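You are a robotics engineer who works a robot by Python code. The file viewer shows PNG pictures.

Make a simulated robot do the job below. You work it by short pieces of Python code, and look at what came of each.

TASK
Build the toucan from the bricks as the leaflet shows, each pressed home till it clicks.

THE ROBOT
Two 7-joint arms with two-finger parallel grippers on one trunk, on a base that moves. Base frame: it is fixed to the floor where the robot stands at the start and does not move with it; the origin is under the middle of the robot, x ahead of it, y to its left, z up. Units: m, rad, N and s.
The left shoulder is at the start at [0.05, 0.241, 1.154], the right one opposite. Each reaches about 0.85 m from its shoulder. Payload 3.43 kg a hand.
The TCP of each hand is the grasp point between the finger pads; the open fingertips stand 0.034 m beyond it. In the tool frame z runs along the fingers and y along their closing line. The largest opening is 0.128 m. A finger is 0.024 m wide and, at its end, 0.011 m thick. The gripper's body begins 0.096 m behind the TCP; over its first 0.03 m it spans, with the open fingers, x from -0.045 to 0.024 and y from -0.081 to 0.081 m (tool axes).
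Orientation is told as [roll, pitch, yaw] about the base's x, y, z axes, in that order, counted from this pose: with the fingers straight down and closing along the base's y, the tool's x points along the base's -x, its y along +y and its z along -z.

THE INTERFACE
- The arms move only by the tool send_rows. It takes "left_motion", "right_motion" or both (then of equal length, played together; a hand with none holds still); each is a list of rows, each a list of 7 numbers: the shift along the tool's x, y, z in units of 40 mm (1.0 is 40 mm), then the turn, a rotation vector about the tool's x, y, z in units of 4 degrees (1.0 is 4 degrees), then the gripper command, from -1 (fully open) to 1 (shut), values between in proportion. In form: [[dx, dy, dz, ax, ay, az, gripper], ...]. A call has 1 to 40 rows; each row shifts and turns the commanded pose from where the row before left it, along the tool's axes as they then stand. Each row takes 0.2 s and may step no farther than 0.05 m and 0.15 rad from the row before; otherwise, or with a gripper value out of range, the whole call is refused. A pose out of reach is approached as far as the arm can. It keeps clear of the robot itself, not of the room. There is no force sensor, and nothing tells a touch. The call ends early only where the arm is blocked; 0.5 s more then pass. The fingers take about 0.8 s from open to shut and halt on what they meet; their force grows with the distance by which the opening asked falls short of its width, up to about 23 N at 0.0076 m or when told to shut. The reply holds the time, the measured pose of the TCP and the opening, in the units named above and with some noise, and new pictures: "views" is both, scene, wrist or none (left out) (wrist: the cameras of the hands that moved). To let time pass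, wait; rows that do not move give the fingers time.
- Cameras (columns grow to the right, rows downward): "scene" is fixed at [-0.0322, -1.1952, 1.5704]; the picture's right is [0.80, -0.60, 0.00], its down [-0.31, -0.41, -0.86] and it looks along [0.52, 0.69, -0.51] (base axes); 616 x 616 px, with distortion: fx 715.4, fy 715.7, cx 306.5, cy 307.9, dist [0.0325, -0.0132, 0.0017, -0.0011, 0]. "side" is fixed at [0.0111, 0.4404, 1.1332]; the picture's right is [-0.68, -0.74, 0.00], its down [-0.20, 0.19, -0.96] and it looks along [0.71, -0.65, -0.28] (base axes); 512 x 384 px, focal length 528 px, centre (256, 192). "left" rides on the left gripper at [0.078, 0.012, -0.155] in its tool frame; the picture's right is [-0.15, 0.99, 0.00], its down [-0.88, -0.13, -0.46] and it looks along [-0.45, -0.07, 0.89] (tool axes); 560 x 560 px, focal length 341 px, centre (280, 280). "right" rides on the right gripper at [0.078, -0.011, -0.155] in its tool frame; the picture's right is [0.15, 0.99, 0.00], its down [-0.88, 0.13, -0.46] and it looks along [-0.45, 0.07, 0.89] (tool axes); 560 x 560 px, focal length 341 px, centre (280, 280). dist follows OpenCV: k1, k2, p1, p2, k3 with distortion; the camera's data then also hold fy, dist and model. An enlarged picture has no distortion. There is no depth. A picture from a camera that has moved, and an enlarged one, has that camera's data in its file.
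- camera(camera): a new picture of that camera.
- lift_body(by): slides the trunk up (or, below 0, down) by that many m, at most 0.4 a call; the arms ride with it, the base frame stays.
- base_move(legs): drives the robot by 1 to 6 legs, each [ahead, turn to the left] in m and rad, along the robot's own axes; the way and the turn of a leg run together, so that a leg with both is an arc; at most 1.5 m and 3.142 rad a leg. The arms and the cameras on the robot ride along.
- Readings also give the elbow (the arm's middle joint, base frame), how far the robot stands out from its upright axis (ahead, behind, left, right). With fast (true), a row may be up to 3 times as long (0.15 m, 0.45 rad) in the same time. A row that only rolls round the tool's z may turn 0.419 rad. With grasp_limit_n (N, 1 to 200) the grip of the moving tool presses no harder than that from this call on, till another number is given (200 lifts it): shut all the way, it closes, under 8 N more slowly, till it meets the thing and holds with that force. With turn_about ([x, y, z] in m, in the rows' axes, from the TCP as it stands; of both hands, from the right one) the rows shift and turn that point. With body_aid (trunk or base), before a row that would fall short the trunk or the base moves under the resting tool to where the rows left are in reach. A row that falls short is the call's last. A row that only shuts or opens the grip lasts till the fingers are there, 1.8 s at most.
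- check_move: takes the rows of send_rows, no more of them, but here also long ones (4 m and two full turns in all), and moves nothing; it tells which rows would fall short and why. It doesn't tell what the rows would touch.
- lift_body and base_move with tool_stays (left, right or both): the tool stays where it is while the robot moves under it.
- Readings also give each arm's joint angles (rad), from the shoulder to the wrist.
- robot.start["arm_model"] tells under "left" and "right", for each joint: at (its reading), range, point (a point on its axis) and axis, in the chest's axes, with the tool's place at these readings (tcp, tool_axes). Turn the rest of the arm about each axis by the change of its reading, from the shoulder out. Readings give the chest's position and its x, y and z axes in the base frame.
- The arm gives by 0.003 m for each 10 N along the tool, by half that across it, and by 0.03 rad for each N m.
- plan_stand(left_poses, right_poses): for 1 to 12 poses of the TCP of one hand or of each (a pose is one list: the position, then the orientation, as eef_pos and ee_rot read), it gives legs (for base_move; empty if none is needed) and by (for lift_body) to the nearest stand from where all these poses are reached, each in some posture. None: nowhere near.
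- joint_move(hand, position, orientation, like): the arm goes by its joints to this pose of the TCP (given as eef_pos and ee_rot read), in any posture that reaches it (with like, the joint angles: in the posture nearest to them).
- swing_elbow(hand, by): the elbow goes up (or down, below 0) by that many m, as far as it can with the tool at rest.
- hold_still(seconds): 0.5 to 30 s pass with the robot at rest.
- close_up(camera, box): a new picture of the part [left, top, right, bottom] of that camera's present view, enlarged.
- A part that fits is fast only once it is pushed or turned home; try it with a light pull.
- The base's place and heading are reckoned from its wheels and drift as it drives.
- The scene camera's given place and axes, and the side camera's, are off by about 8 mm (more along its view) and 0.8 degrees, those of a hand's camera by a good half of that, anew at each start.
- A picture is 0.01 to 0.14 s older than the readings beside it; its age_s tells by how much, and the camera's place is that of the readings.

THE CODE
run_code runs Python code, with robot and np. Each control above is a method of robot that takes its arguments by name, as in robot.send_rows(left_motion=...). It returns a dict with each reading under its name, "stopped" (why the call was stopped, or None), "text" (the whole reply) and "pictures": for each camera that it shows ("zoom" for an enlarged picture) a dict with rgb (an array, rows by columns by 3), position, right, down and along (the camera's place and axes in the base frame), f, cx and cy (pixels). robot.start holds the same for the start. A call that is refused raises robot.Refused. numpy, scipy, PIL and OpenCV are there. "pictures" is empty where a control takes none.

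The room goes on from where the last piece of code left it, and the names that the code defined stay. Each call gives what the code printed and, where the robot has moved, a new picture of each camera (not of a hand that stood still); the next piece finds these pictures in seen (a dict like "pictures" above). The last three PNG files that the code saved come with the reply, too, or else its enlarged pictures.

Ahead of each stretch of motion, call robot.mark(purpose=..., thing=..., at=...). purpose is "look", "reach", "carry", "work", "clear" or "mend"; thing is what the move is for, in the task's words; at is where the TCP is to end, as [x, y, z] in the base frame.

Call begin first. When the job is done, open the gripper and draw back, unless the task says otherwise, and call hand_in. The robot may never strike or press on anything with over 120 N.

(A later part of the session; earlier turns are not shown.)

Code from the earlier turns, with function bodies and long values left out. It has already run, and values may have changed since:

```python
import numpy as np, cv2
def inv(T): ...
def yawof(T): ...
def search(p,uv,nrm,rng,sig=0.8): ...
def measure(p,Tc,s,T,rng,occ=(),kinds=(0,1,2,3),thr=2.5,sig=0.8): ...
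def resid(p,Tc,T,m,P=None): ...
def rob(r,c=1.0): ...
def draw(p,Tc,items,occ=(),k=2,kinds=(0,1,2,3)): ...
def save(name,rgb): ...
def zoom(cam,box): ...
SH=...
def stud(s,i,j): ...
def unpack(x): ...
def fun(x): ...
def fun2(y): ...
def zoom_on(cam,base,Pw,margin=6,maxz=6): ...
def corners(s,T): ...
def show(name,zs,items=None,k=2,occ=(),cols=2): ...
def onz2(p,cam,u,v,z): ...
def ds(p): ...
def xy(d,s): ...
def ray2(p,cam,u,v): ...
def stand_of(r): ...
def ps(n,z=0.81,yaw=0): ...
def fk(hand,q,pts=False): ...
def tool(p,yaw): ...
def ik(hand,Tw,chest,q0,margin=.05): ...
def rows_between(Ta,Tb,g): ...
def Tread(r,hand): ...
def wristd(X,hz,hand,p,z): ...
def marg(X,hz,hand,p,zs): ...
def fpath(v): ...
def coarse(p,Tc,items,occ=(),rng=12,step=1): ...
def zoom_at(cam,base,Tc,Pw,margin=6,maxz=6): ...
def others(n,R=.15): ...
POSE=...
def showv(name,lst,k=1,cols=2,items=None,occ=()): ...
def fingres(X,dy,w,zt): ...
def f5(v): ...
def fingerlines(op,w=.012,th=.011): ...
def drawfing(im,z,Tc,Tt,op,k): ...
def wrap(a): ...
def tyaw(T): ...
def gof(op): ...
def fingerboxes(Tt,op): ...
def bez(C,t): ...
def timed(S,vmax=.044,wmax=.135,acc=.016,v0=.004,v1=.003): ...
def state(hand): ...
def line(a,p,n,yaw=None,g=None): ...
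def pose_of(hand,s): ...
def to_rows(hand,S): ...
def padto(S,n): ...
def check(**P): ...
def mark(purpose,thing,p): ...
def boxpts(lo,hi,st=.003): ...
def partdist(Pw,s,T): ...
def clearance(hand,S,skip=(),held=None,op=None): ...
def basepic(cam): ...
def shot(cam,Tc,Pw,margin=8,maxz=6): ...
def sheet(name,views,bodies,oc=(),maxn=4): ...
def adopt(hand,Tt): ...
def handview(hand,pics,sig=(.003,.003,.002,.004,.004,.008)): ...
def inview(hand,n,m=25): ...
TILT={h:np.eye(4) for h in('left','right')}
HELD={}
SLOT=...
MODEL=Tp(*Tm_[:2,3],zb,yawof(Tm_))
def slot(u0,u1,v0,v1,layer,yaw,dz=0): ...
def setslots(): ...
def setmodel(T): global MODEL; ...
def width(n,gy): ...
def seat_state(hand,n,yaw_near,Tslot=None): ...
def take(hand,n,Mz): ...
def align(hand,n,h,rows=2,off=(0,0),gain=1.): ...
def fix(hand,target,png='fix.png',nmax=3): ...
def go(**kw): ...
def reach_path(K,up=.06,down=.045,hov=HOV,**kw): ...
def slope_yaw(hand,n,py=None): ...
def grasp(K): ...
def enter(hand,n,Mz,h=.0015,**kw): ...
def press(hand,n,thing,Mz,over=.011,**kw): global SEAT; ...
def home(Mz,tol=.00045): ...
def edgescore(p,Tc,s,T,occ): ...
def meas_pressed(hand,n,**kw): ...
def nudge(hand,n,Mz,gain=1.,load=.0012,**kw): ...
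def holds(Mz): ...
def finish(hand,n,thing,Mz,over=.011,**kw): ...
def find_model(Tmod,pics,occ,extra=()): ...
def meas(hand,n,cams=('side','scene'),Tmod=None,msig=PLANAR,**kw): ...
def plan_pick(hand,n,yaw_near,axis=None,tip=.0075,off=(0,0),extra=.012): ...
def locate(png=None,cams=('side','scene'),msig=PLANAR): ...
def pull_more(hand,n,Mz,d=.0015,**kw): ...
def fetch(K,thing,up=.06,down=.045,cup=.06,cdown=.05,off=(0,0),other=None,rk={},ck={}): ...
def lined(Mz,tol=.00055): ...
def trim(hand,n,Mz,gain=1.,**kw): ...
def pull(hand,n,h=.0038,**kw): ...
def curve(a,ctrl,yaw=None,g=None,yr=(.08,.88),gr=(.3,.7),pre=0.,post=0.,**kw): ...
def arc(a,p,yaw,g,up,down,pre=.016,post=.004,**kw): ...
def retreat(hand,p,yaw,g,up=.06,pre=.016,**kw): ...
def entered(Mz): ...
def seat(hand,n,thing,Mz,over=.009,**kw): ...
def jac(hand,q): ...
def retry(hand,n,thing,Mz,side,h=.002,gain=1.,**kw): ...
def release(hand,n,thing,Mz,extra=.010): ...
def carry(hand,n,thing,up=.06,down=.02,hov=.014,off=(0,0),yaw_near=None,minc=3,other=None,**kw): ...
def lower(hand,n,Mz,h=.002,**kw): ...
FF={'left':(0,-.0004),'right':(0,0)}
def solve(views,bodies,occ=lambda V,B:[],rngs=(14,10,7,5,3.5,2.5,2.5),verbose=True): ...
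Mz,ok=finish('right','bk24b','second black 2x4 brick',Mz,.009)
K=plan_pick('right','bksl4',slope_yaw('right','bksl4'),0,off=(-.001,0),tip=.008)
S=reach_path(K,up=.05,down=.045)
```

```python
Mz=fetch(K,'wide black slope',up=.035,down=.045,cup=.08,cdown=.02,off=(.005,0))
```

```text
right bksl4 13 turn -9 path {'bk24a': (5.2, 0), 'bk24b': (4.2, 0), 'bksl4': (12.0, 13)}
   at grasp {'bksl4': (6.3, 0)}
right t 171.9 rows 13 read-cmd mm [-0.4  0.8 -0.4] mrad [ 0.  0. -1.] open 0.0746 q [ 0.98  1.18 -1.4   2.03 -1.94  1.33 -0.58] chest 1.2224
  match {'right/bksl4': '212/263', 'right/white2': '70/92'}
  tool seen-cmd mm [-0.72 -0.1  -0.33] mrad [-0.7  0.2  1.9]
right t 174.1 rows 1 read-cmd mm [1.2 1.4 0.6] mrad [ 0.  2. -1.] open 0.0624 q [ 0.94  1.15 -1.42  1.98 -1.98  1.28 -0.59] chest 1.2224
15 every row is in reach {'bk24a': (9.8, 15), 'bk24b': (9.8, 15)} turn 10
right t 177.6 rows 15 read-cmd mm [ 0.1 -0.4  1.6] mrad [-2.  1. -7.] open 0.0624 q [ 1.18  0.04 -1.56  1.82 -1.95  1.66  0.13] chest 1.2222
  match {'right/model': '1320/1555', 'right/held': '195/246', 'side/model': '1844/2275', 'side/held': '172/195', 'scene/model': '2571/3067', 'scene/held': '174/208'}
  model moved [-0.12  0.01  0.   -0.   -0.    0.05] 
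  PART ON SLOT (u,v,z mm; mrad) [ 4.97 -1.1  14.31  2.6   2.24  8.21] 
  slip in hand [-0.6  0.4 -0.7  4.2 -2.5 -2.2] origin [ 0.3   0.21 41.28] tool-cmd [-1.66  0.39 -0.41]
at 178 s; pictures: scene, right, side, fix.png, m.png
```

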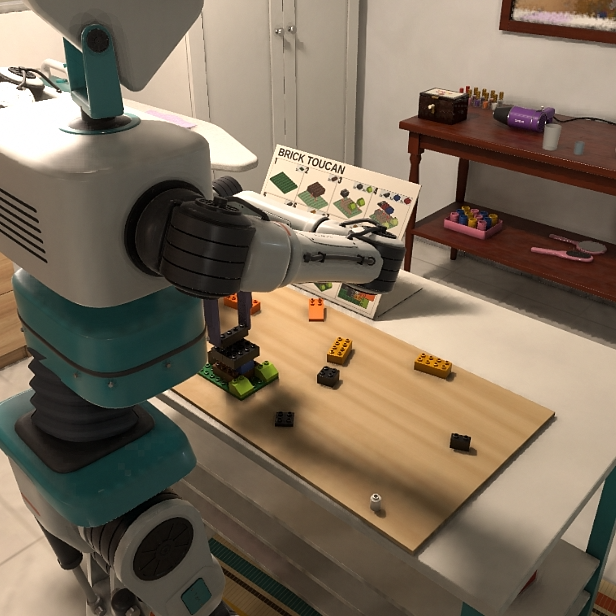

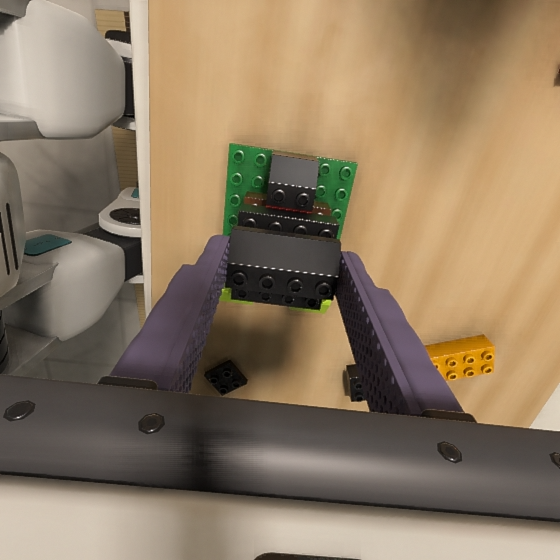

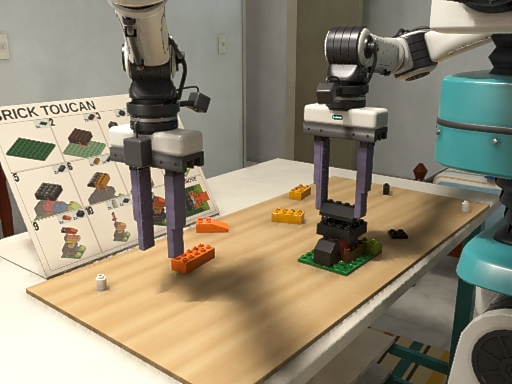

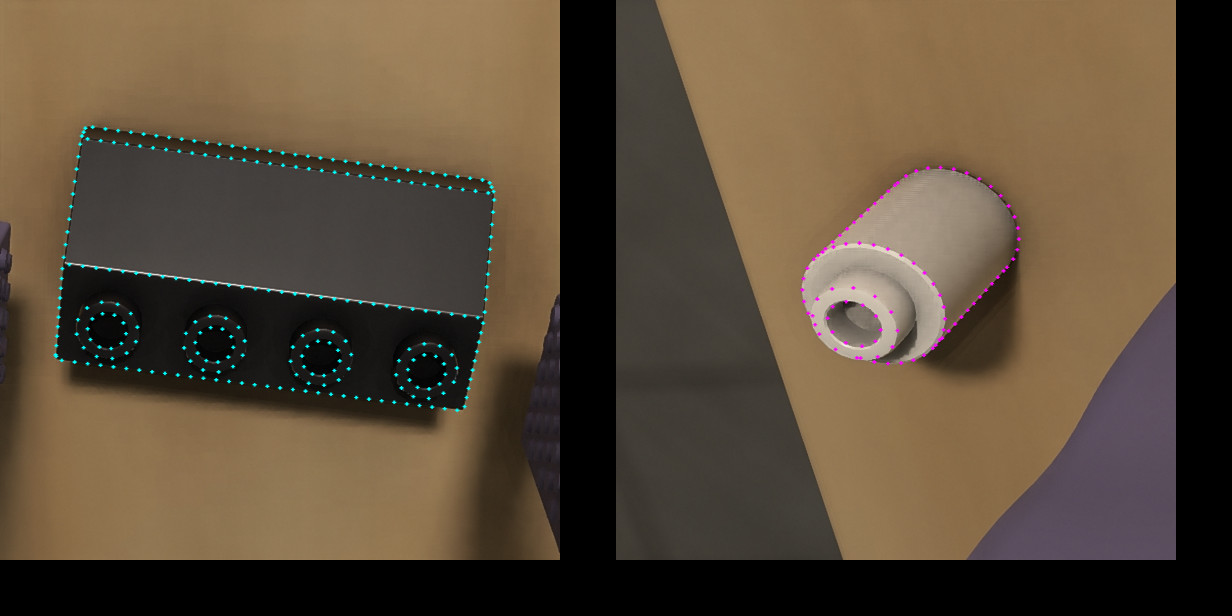

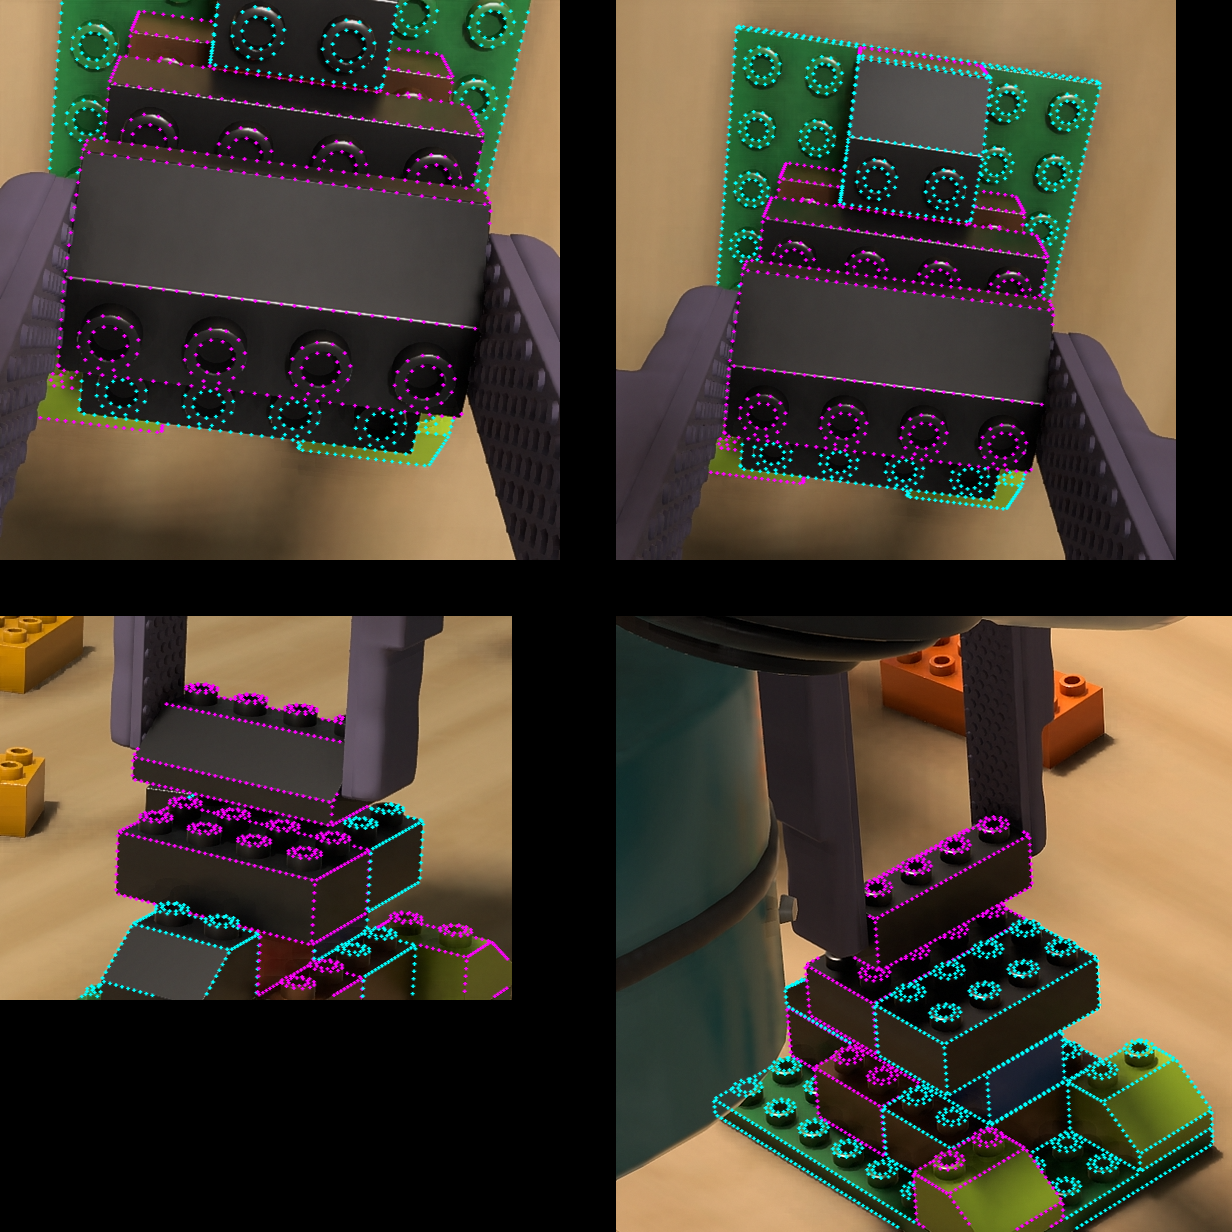

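```python
FF['right']=(0,.0003)
Mz,ok=seat('right','bksl4','wide black slope',Mz,over=.0105);print(ok)
```

```text
tool seen-cmd mm [ 0.65 -1.57  0.41] mrad [-6.8  4.8 -6.1]
right t 178.3 rows 2 read-cmd mm [ 0.5  0.4 -1.2] mrad [ 0.  3. -2.] open 0.0624 q [ 1.16  0.02 -1.57  1.79 -1.97  1.64  0.12] chest 1.2223
  match {'right/model': '1315/1548', 'right/held': '193/246', 'side/model': '1690/2046', 'side/held': '174/195', 'scene/model': '2468/2984', 'scene/held': '154/209'}
  model moved [-0.19  0.23  0.   -0.   -0.   -0.24] 
  PART ON SLOT (u,v,z mm; mrad) [0.07 0.05 3.52 2.67 2.63 0.97] 
  slip in hand [-0.1 -0.1  0.1  4.9 -2.3 -1.2] origin [ 0.29  0.22 41.34] tool-cmd [0.01 0.23 1.58]
  (resting on the studs)
  tool-cmd [0.01 0.23 1.58]
right t 179.4 rows 4 read-cmd mm [ 1.6  1.1 -9.9] mrad [ 0.  3. -4.] open 0.0624 q [ 1.16  0.02 -1.58  1.78 -1.98  1.64  0.12] chest 1.2221
  match {'right/model': '1304/1532', 'right/held': '194/246', 'side/model': '1753/2061', 'side/held': '157/194', 'scene/model': '2474/2963', 'scene/held': '161/202'}
  model moved [ 0.1   0.07 -0.   -0.   -0.   -0.17] 
  PART ON SLOT (u,v,z mm; mrad) [ 0.01  0.12 -0.01  2.93  3.51  1.74] 
  slip in hand [-0.1 -0.  -0.1  4.4 -1.6  0.3] origin [ 0.26  0.21 41.25] tool-cmd [ 0.17  0.25 10.4 ]
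right t 180.3 rows 3 read-cmd mm [ 0.4  1.7 -0.5] mrad [-2.  3. -2.] open 0.0624 q [ 1.17  0.03 -1.57  1.79 -1.97  1.64  0.12] chest 1.2214
  match {'right/model': '1253/1532', 'right/held': '185/246', 'side/model': '1735/2021', 'side/held': '168/195', 'scene/model': '2378/2958', 'scene/held': '152/199'}
  model moved [ 0.29  1.63  2.54 -1.1  -0.1  -2.29] 
  PART ON SLOT (u,v,z mm; mrad) [0.07 0.08 0.04 4.18 3.73 1.35] 
  slip in hand [-0.1 -0.  -0.   4.  -2.3  0.4] origin [ 0.2   0.25 41.32] tool-cmd [ 0.17  0.38 -1.24]
HOLDS
True
at 180 s; pictures: scene, right, side, m.png
```

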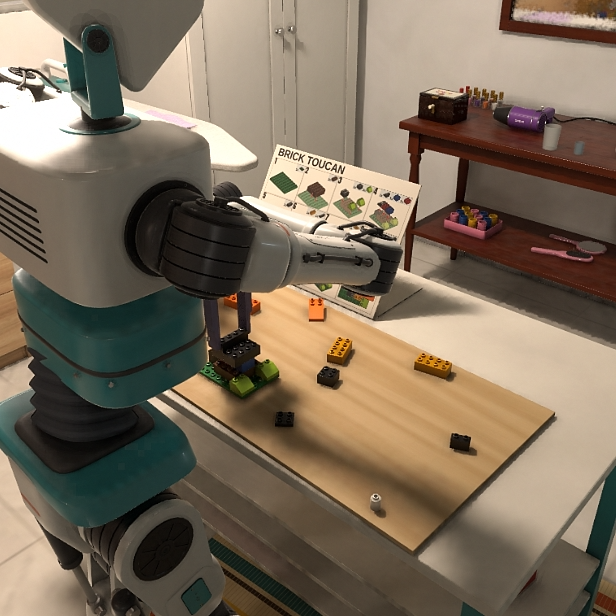

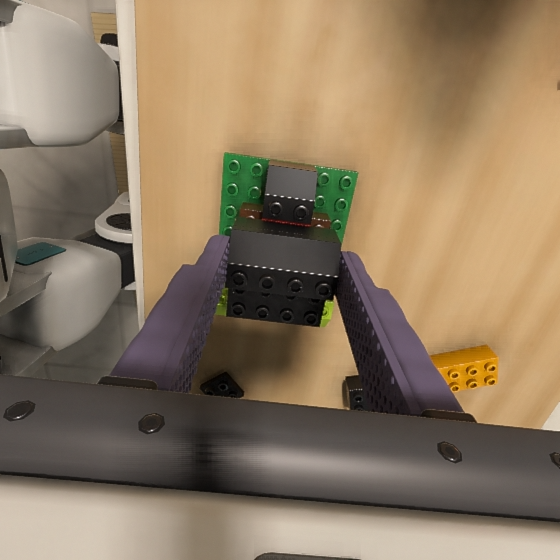

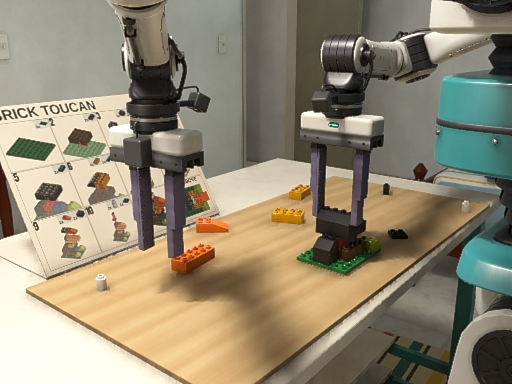

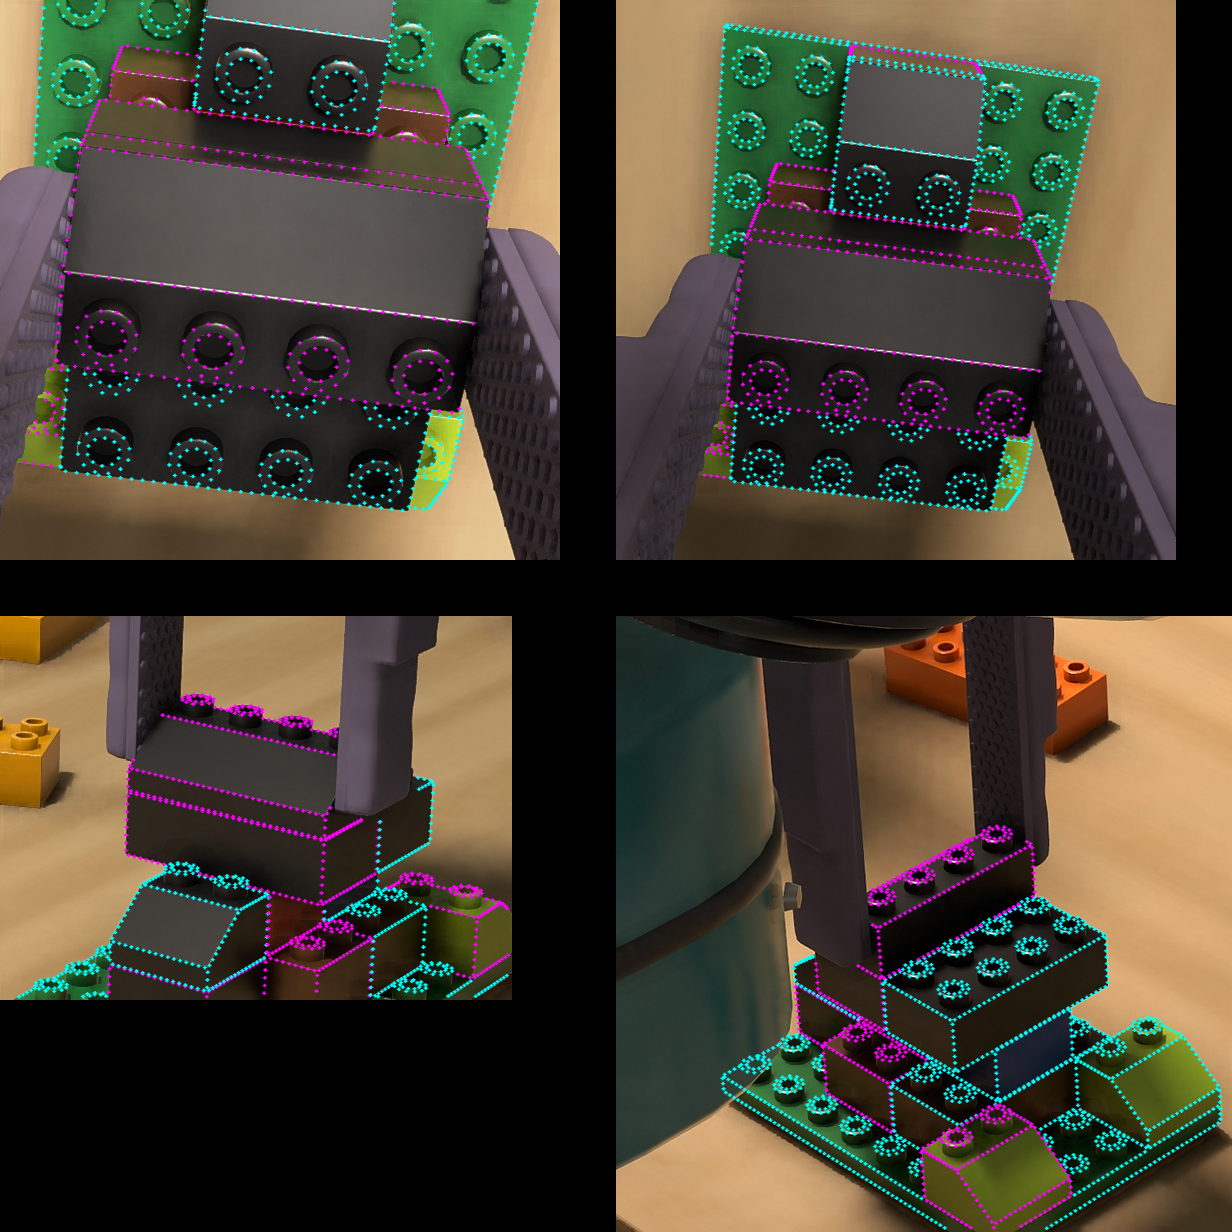

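```python
release('right','bksl4','wide black slope',Mz)
K=plan_pick('right','yela',-75,90,tip=.008);print(K,np.degrees(K['yaw']))
S=reach_path(K,up=.04,down=.05);print(check(right=S))
```

```text
located: moved [-0.15  1.15 -0.   -0.   -0.   -0.91] at [ 0.4999 -0.3176] [[1251, 1442], [1422, 1713]]
{'n': 'yela', 'hand': 'right', 'p': array([ 0.7369, -0.3082,  0.8134]), 'yaw': np.float64(-1.0256561307849799), 'g': -0.17777227730119982, 'w': np.float64(0.0633774257472768)} -58.765767525697335
right yela 10 turn 22 path {'bk24a': (7.3, 0), 'bk24b': (8.6, 0), 'bksl4': (3.6, 0), 'yela': (12.0, 10)}
   at grasp {'yela': (6.3, 0)}
every row is in reach
at 182 s; pictures: scene, right, side, 897_zoom.png, 898_zoom.png
```

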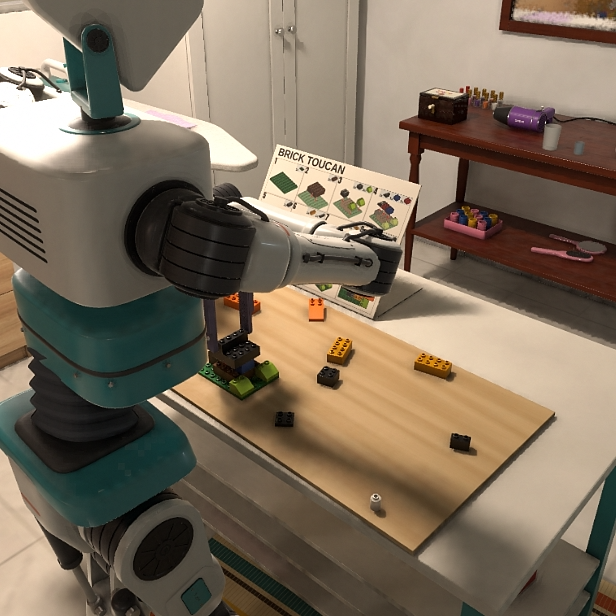

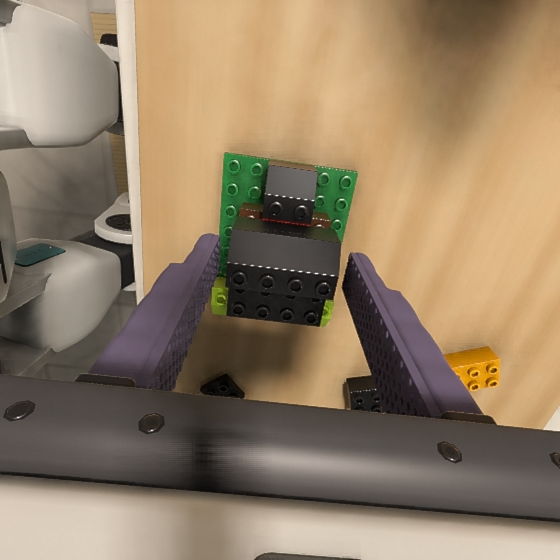

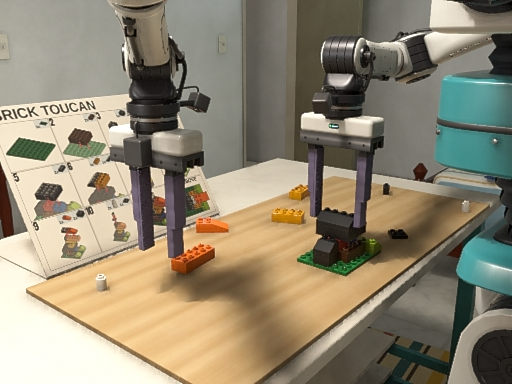

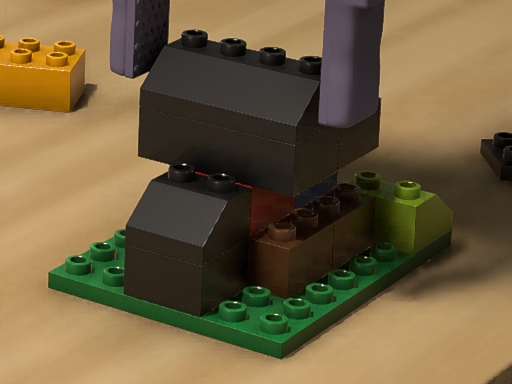

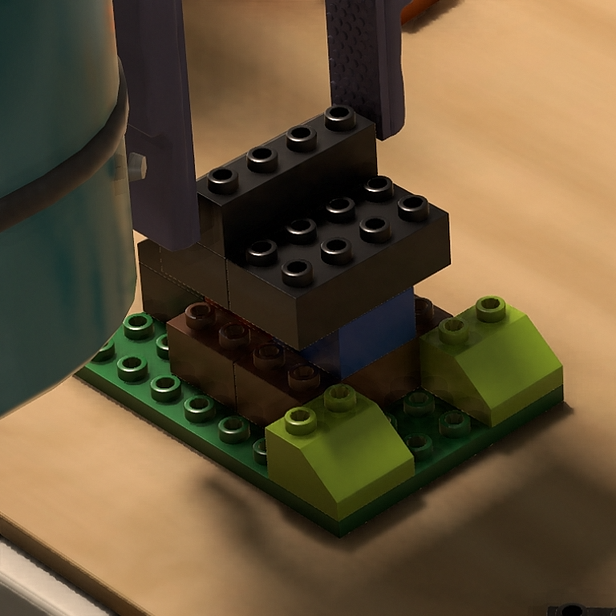

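```python
Mz=fetch(K,'first yellow 2x4 brick',up=.045,down=.05,cup=.085,cdown=.02,off=(.005,0))
```

```text
right yela 10 turn 22 path {'bk24a': (7.3, 0), 'bk24b': (8.6, 0), 'bksl4': (3.6, 0), 'yela': (12.0, 10)}
   at grasp {'yela': (6.3, 0)}
right t 184.0 rows 10 read-cmd mm [-1.4  1.5  1.5] mrad [ 1. -1.  3.] open 0.0759 q [ 1.23  0.22 -1.56  1.3  -1.88  1.43 -0.91] chest 1.2216
  match {'right/yela': '266/321', 'right/bk22b': '123/188'}
  tool seen-cmd mm [-2.33  0.45  0.64] mrad [0.4 0.5 4.6]
right t 186.2 rows 1 read-cmd mm [ 3.4  2.3 -0.8] mrad [ 3. -0. -2.] open 0.0627 q [ 1.2   0.2  -1.57  1.26 -1.9   1.39 -0.92] chest 1.2216
11 every row is in reach {'bksl4': (5.6, 10), 'bk24b': (9.8, 11), 'bk24a': (13.2, 11)} turn -22
right t 188.8 rows 11 read-cmd mm [ 1.9  0.7 -0.4] mrad [ 1. -2. -7.] open 0.0627 q [ 1.19  0.13 -1.56  1.9  -1.94  1.66  0.12] chest 1.2251
  match {'right/model': '1001/1258', 'right/held': '261/308', 'side/model': '1794/2111', 'side/held': '196/225', 'scene/model': '2428/2882', 'scene/held': '230/258'}
  model moved [-0.    0.02  0.   -0.    0.   -0.11] 
  PART ON SLOT (u,v,z mm; mrad) [ 5.88  0.32 14.79  2.16 -2.12  0.27] 
  slip in hand [-2.8  0.4  0.7  1.4 -0.5  3.2] origin [-2.8   0.3  42.72] tool-cmd [-0.44  1.95  1.5 ]
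at 189 s; pictures: scene, right, side, fix.png, m.png
```

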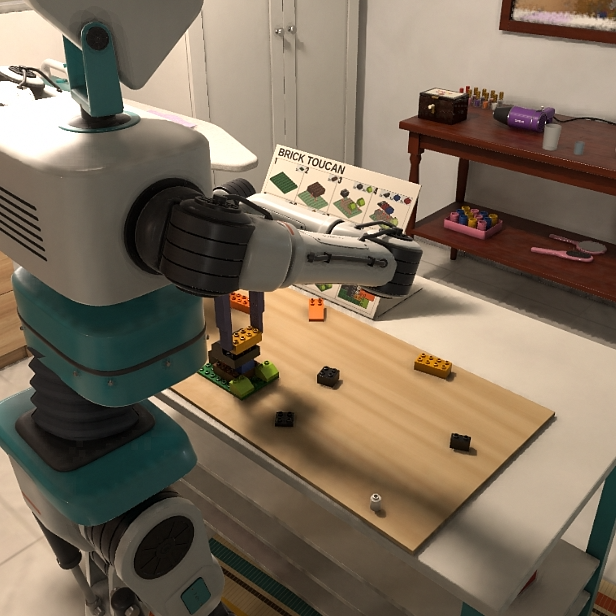

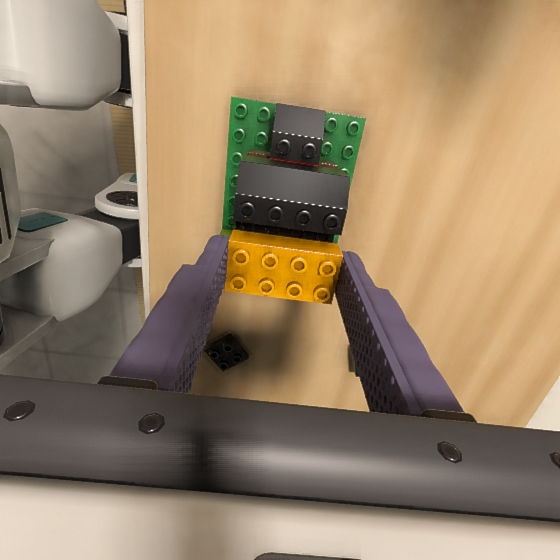

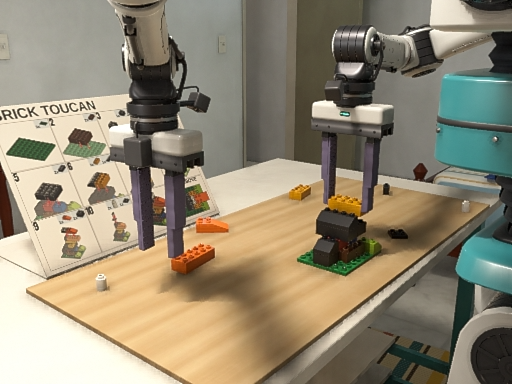

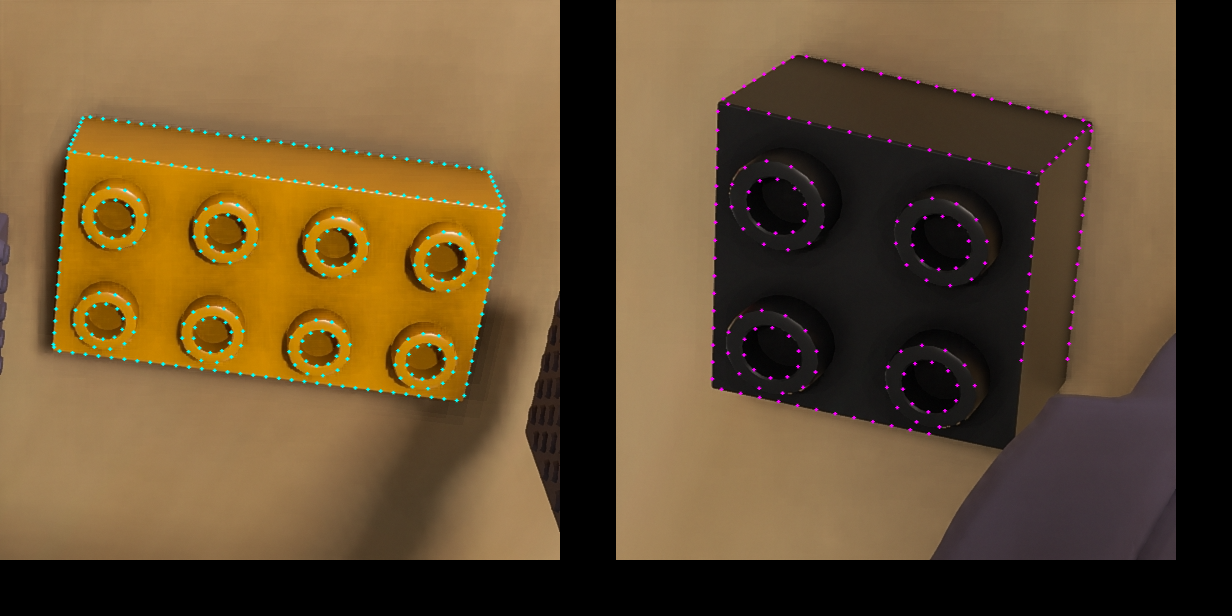

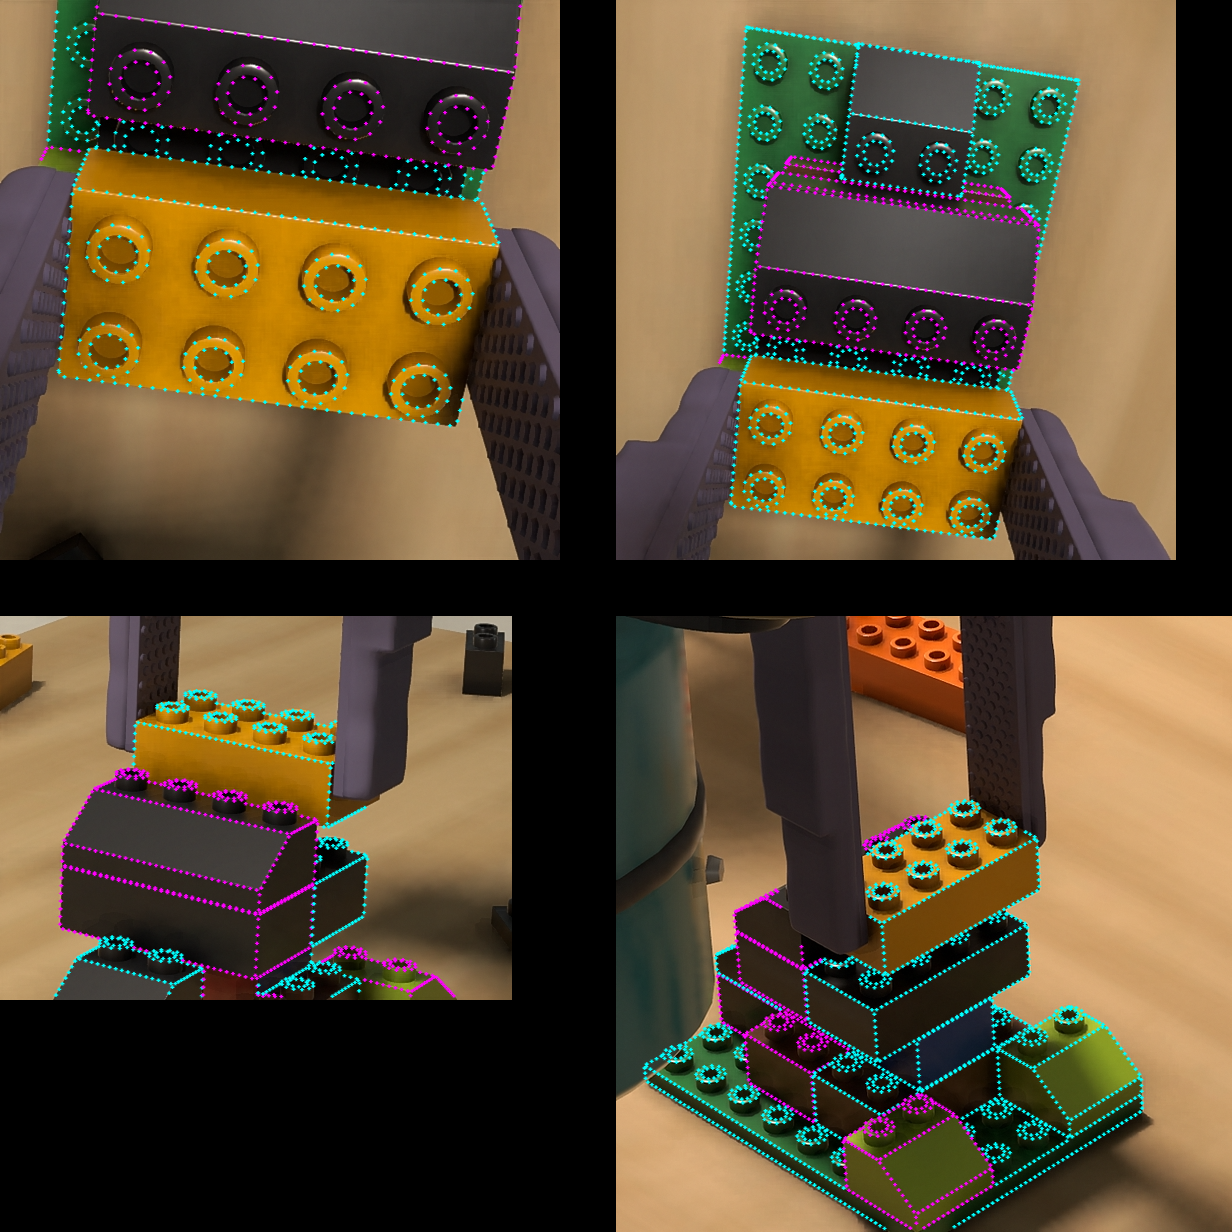

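```python
Mz,ok=seat('right','yela','first yellow 2x4 brick',Mz,over=.0105);print(ok)
```

```text
tool seen-cmd mm [ 1.99 -0.13 -1.5 ] mrad [-3.6 -1.6 -3.4]
right t 189.5 rows 2 read-cmd mm [ 1.3  0.1 -1.7] mrad [-1. -3. -4.] open 0.0627 q [ 1.17  0.11 -1.58  1.87 -1.96  1.64  0.11] chest 1.2252
  match {'right/model': '876/1134', 'right/held': '216/265', 'side/model': '1903/2216', 'side/held': '192/217', 'scene/model': '2365/2772', 'scene/held': '244/259'}
  model moved [-0.01  0.    0.   -0.    0.    0.16] 
  PART ON SLOT (u,v,z mm; mrad) [-0.25 -0.56  4.05  4.61 -4.05  1.09] 
  slip in hand [ 0.  -0.   0.1  1.6 -0.4 -0.7] origin [-2.87  0.34 42.79] tool-cmd [-0.95  0.17  2.12]
NOT ENTERED
False
at 190 s; pictures: scene, right, side, m.png
```

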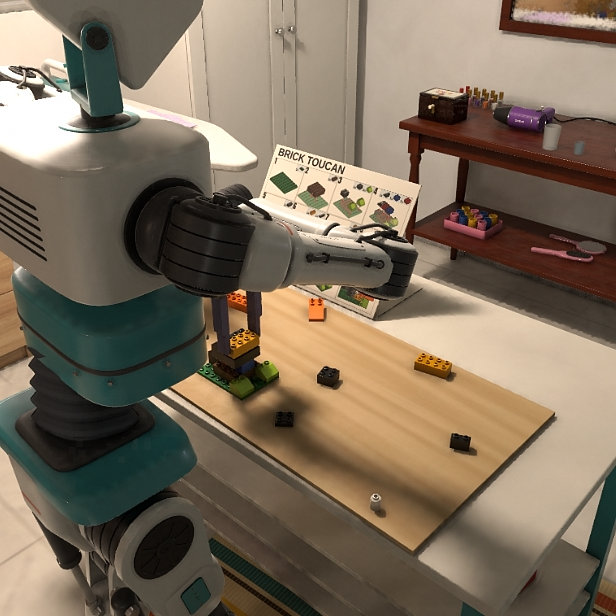

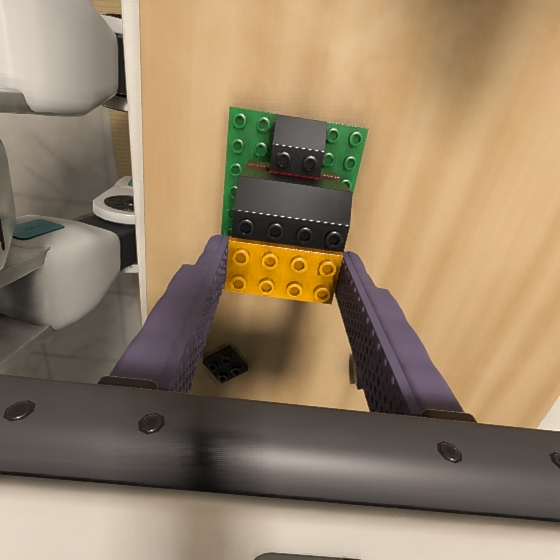

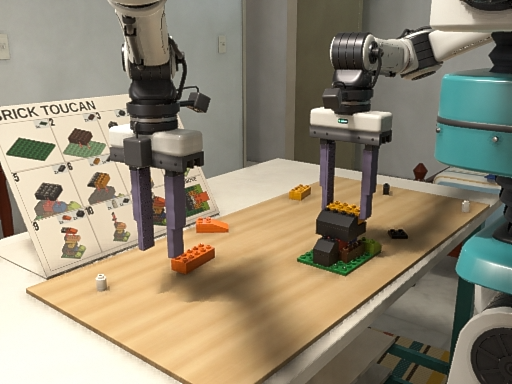

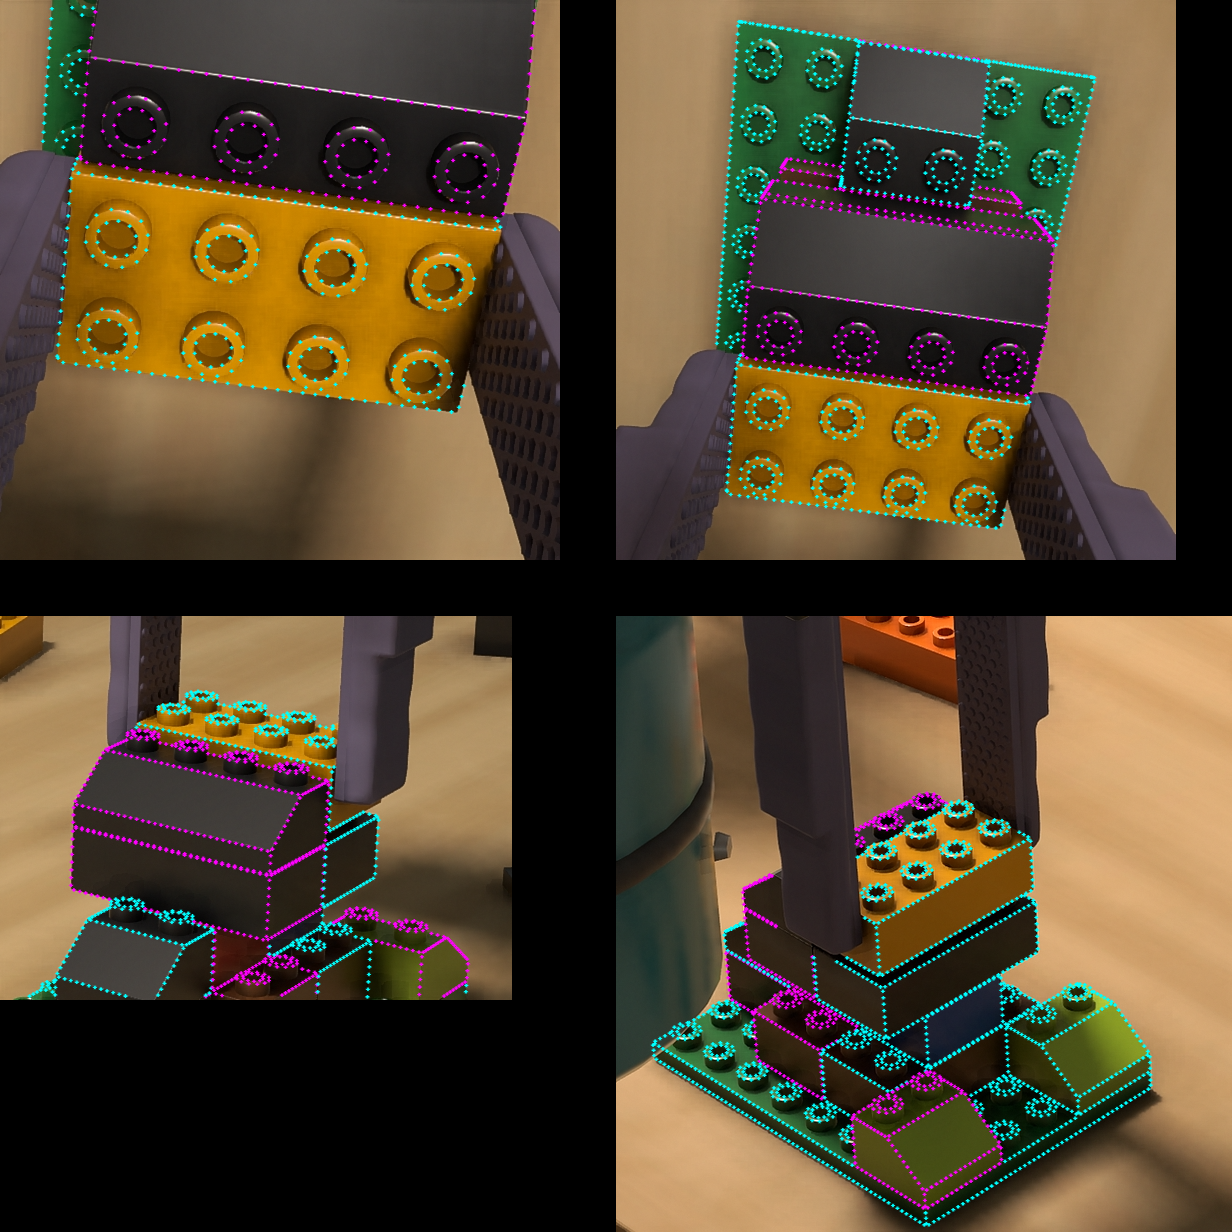

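```python
Mz=retry('right','yela','first yellow 2x4 brick',Mz,side=(.004,0),gain=1.2);print(entered(Mz))
if entered(Mz): Mz,ok=finish('right','yela','first yellow 2x4 brick',Mz,.0105);print(ok)
```

```text
right t 190.6 rows 4 read-cmd mm [ 0.8  0.2 -3.3] mrad [ 4. -2. -5.] open 0.0627 q [ 1.18  0.11 -1.58  1.86 -1.96  1.64  0.11] chest 1.2249
  match {'right/model': '855/1111', 'right/held': '215/266', 'side/model': '1908/2188', 'side/held': '174/212', 'scene/model': '2390/2795', 'scene/held': '230/259'}
  model moved [-0.41 -0.78  0.   -0.    0.    0.43] 
  PART ON SLOT (u,v,z mm; mrad) [ 0.57  0.81  4.05  4.64 -4.15  0.86] 
  slip in hand [-0.1 -0.   0.1  3.4  2.1  0.2] origin [-2.96  0.36 42.85] tool-cmd [-1.02  0.16  2.11]
False
at 191 s; pictures: scene, side, m.png
```

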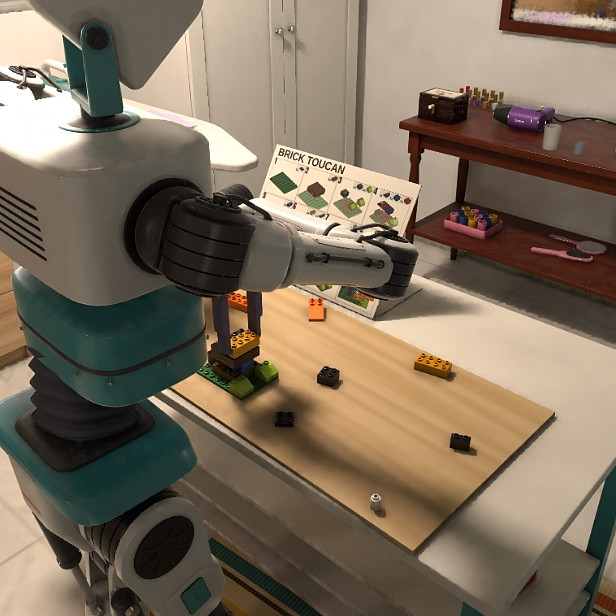

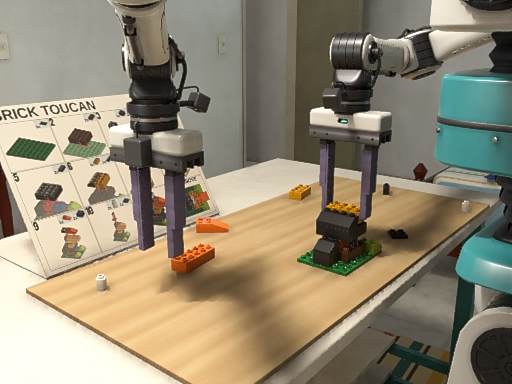

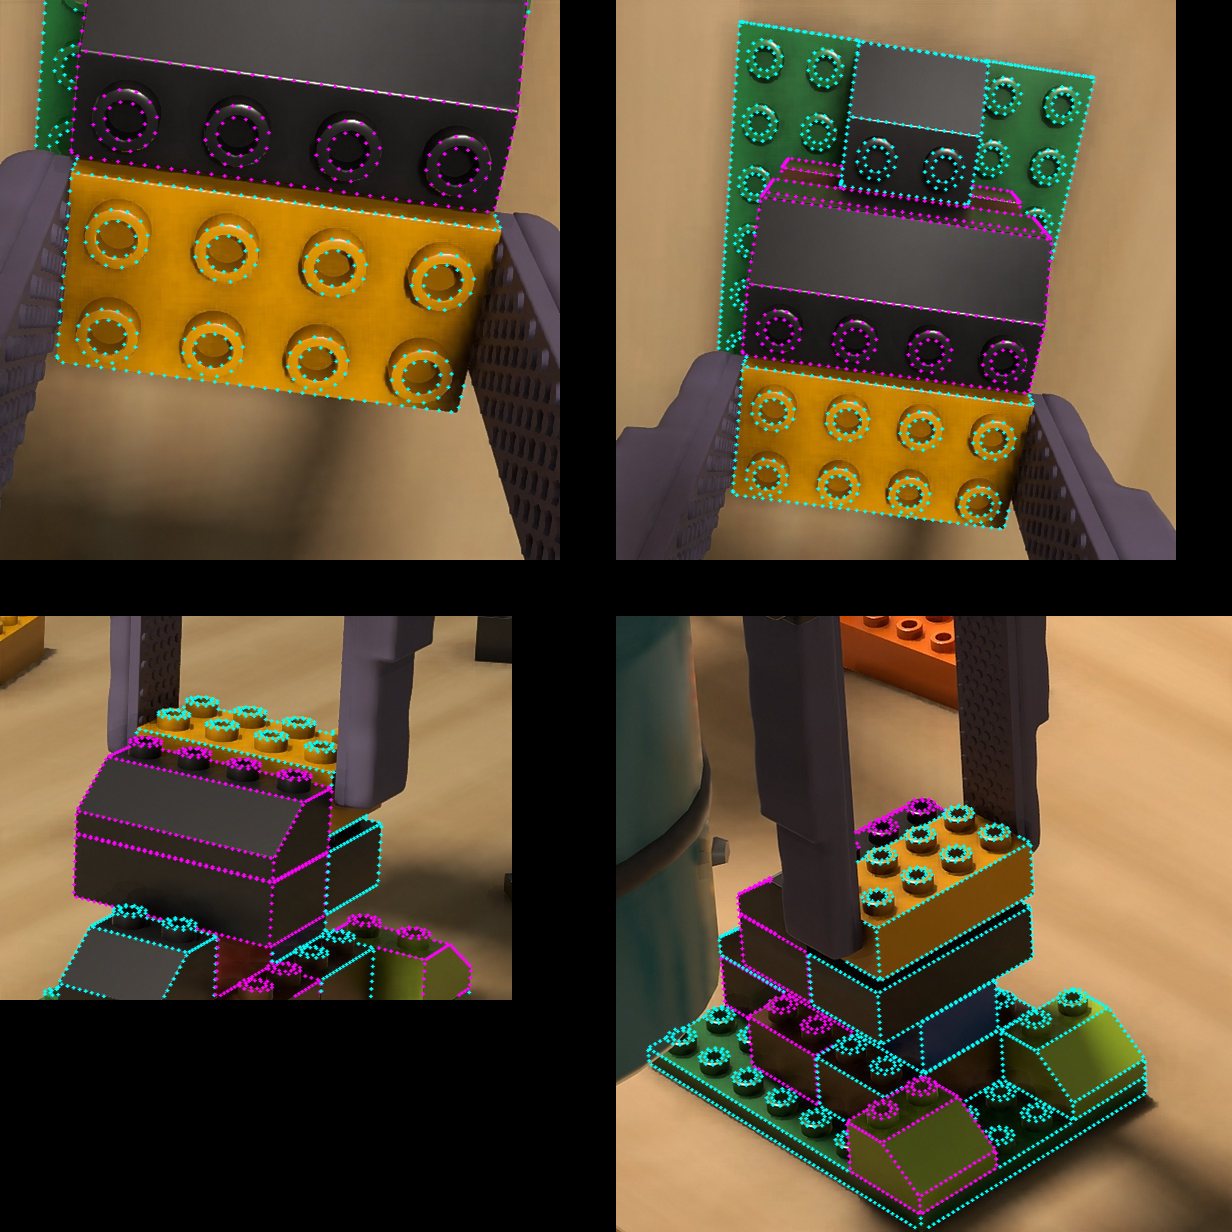

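```python
def retry2(hand,n,thing,Mz,side,h=.002,gain=1.,**kw):
    setmodel(Mz['Tm']);HELD[n]=inv(tool(Mz['Tt'][:3,3],tyaw(Mz['Tt']))@TILT[hand])@Mz['Tb']
    a=state(hand);zs=Mz['Tt'][2,3]-Mz['rel'][2];p=a[:3]-gain*MODEL[:3,:3]@[*Mz['rel'][:2],0];o=(MODEL[:3,:3]@[*side,0])[:2]
    s0=(MODEL@SLOT[n])[:3,3].copy();y0=yawof(MODEL)
    mark('mend',thing,[*p[:2],zs])
    go(**{hand:np.array([np.r_[a[:2],zs+.0045,a[3:]],np.r_[a[:2]+.25*o,zs+.008,a[3:]],np.r_[p[:2]+o,zs+.014,a[3:]]])})
    M2=meas(hand,n,**kw);setmodel(M2['Tm']);dm=(MODEL@SLOT[n])[:3,3]-s0;print('  slot moved',(dm*1e3).round(2));p=p+dm
    y=a[3]+yawof(MODEL)-y0-(0 if SH[n][2]=='round' else .8*Mz['rel'][5])
    go(**{hand:np.array([np.r_[p[:2],zs+.010,y,1],np.r_[p[:2],zs+h,y,1]])});return meas(hand,n,**kw)
Mz=retry2('right','yela','first yellow 2x4 brick',Mz,side=(.004,0),gain=.95);print(entered(Mz))
if entered(Mz): Mz,ok=finish('right','yela','first yellow 2x4 brick',Mz,.0105);print(ok)
```

```text
right t 191.7 rows 3 read-cmd mm [-0.4  0.9 -0.1] mrad [-0. -3. -3.] open 0.0627 q [ 1.19  0.13 -1.56  1.89 -1.94  1.65  0.12] chest 1.2247
  match {'right/model': '923/1197', 'right/held': '255/308', 'side/model': '1822/2111', 'side/held': '191/224', 'scene/model': '2425/2852', 'scene/held': '248/258'}
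  model moved [-0.06  0.02  0.   -0.   -0.    0.32] 
  PART ON SLOT (u,v,z mm; mrad) [ 5.01  0.29 12.5   6.3  -0.84 -0.22] 
  slip in hand [ 0.1 -0.  -0.2  3.5  1.2 -0.2] origin [-2.87  0.32 42.69] tool-cmd [-0.6  -0.98 -1.65]
  slot moved [0.01 0.06 0.  ]
right t 192.4 rows 2 read-cmd mm [ 1.1 -0.1 -0.4] mrad [ 2. -3. -3.] open 0.0627 q [ 1.18  0.11 -1.58  1.86 -1.96  1.64  0.11] chest 1.2248
  match {'right/model': '927/1109', 'right/held': '215/262', 'side/model': '1944/2243', 'side/held': '183/210', 'scene/model': '2375/2764', 'scene/held': '251/258'}
  model moved [ 0.3   0.34  0.   -0.   -0.   -1.63] 
  PART ON SLOT (u,v,z mm; mrad) [-0.28  0.11  3.13  5.1  -0.49  2.24] 
  slip in hand [ 0.2 -0.  -0.3  2.7  1.8 -0.5] origin [-2.79  0.35 42.53] tool-cmd [-0.57 -0.11  0.82]
True
  (resting on the studs)
  tool-cmd [-0.57 -0.11  0.82]
right t 193.4 rows 4 read-cmd mm [  2.    0.7 -10.3] mrad [-0. -4. -3.] open 0.0627 q [ 1.17  0.11 -1.59  1.86 -1.97  1.63  0.11] chest 1.2245
  match {'right/model': '877/1095', 'right/held': '173/228', 'side/model': '1961/2281', 'side/held': '141/166', 'scene/model': '2353/2748', 'scene/held': '235/244'}
  model moved [-0.08  0.01  0.   -0.   -0.   -0.02] 
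  PART ON SLOT (u,v,z mm; mrad) [-0.38  0.17 -0.08  4.75  0.47  2.76] 
  slip in hand [-0.   0.1 -0.2  4.8 -0.2 -0.5] origin [-2.75  0.35 42.34] tool-cmd [-0.58  0.07 10.23]
right t 194.3 rows 3 read-cmd mm [0.7 0.9 0.1] mrad [ 2. -3. -3.] open 0.0627 q [ 1.18  0.11 -1.58  1.87 -1.96  1.64  0.11] chest 1.2237
  match {'right/model': '868/1107', 'right/held': '207/260', 'side/model': '1677/2248', 'side/held': '122/165', 'scene/model': '2103/2760', 'scene/held': '187/237'}
  model moved [ 0.09  0.14  2.31 -2.36 -3.76  1.19] 
  PART ON SLOT (u,v,z mm; mrad) [-0.29  0.22 -0.14  7.4   2.27  4.42] 
  slip in hand [-0.1  0.1 -0.1  3.9 -0.2 -2.3] origin [-2.84  0.4  42.41] tool-cmd [-0.43  0.34 -1.7 ]
HOLDS
True
at 194 s; pictures: scene, side, m.png
```

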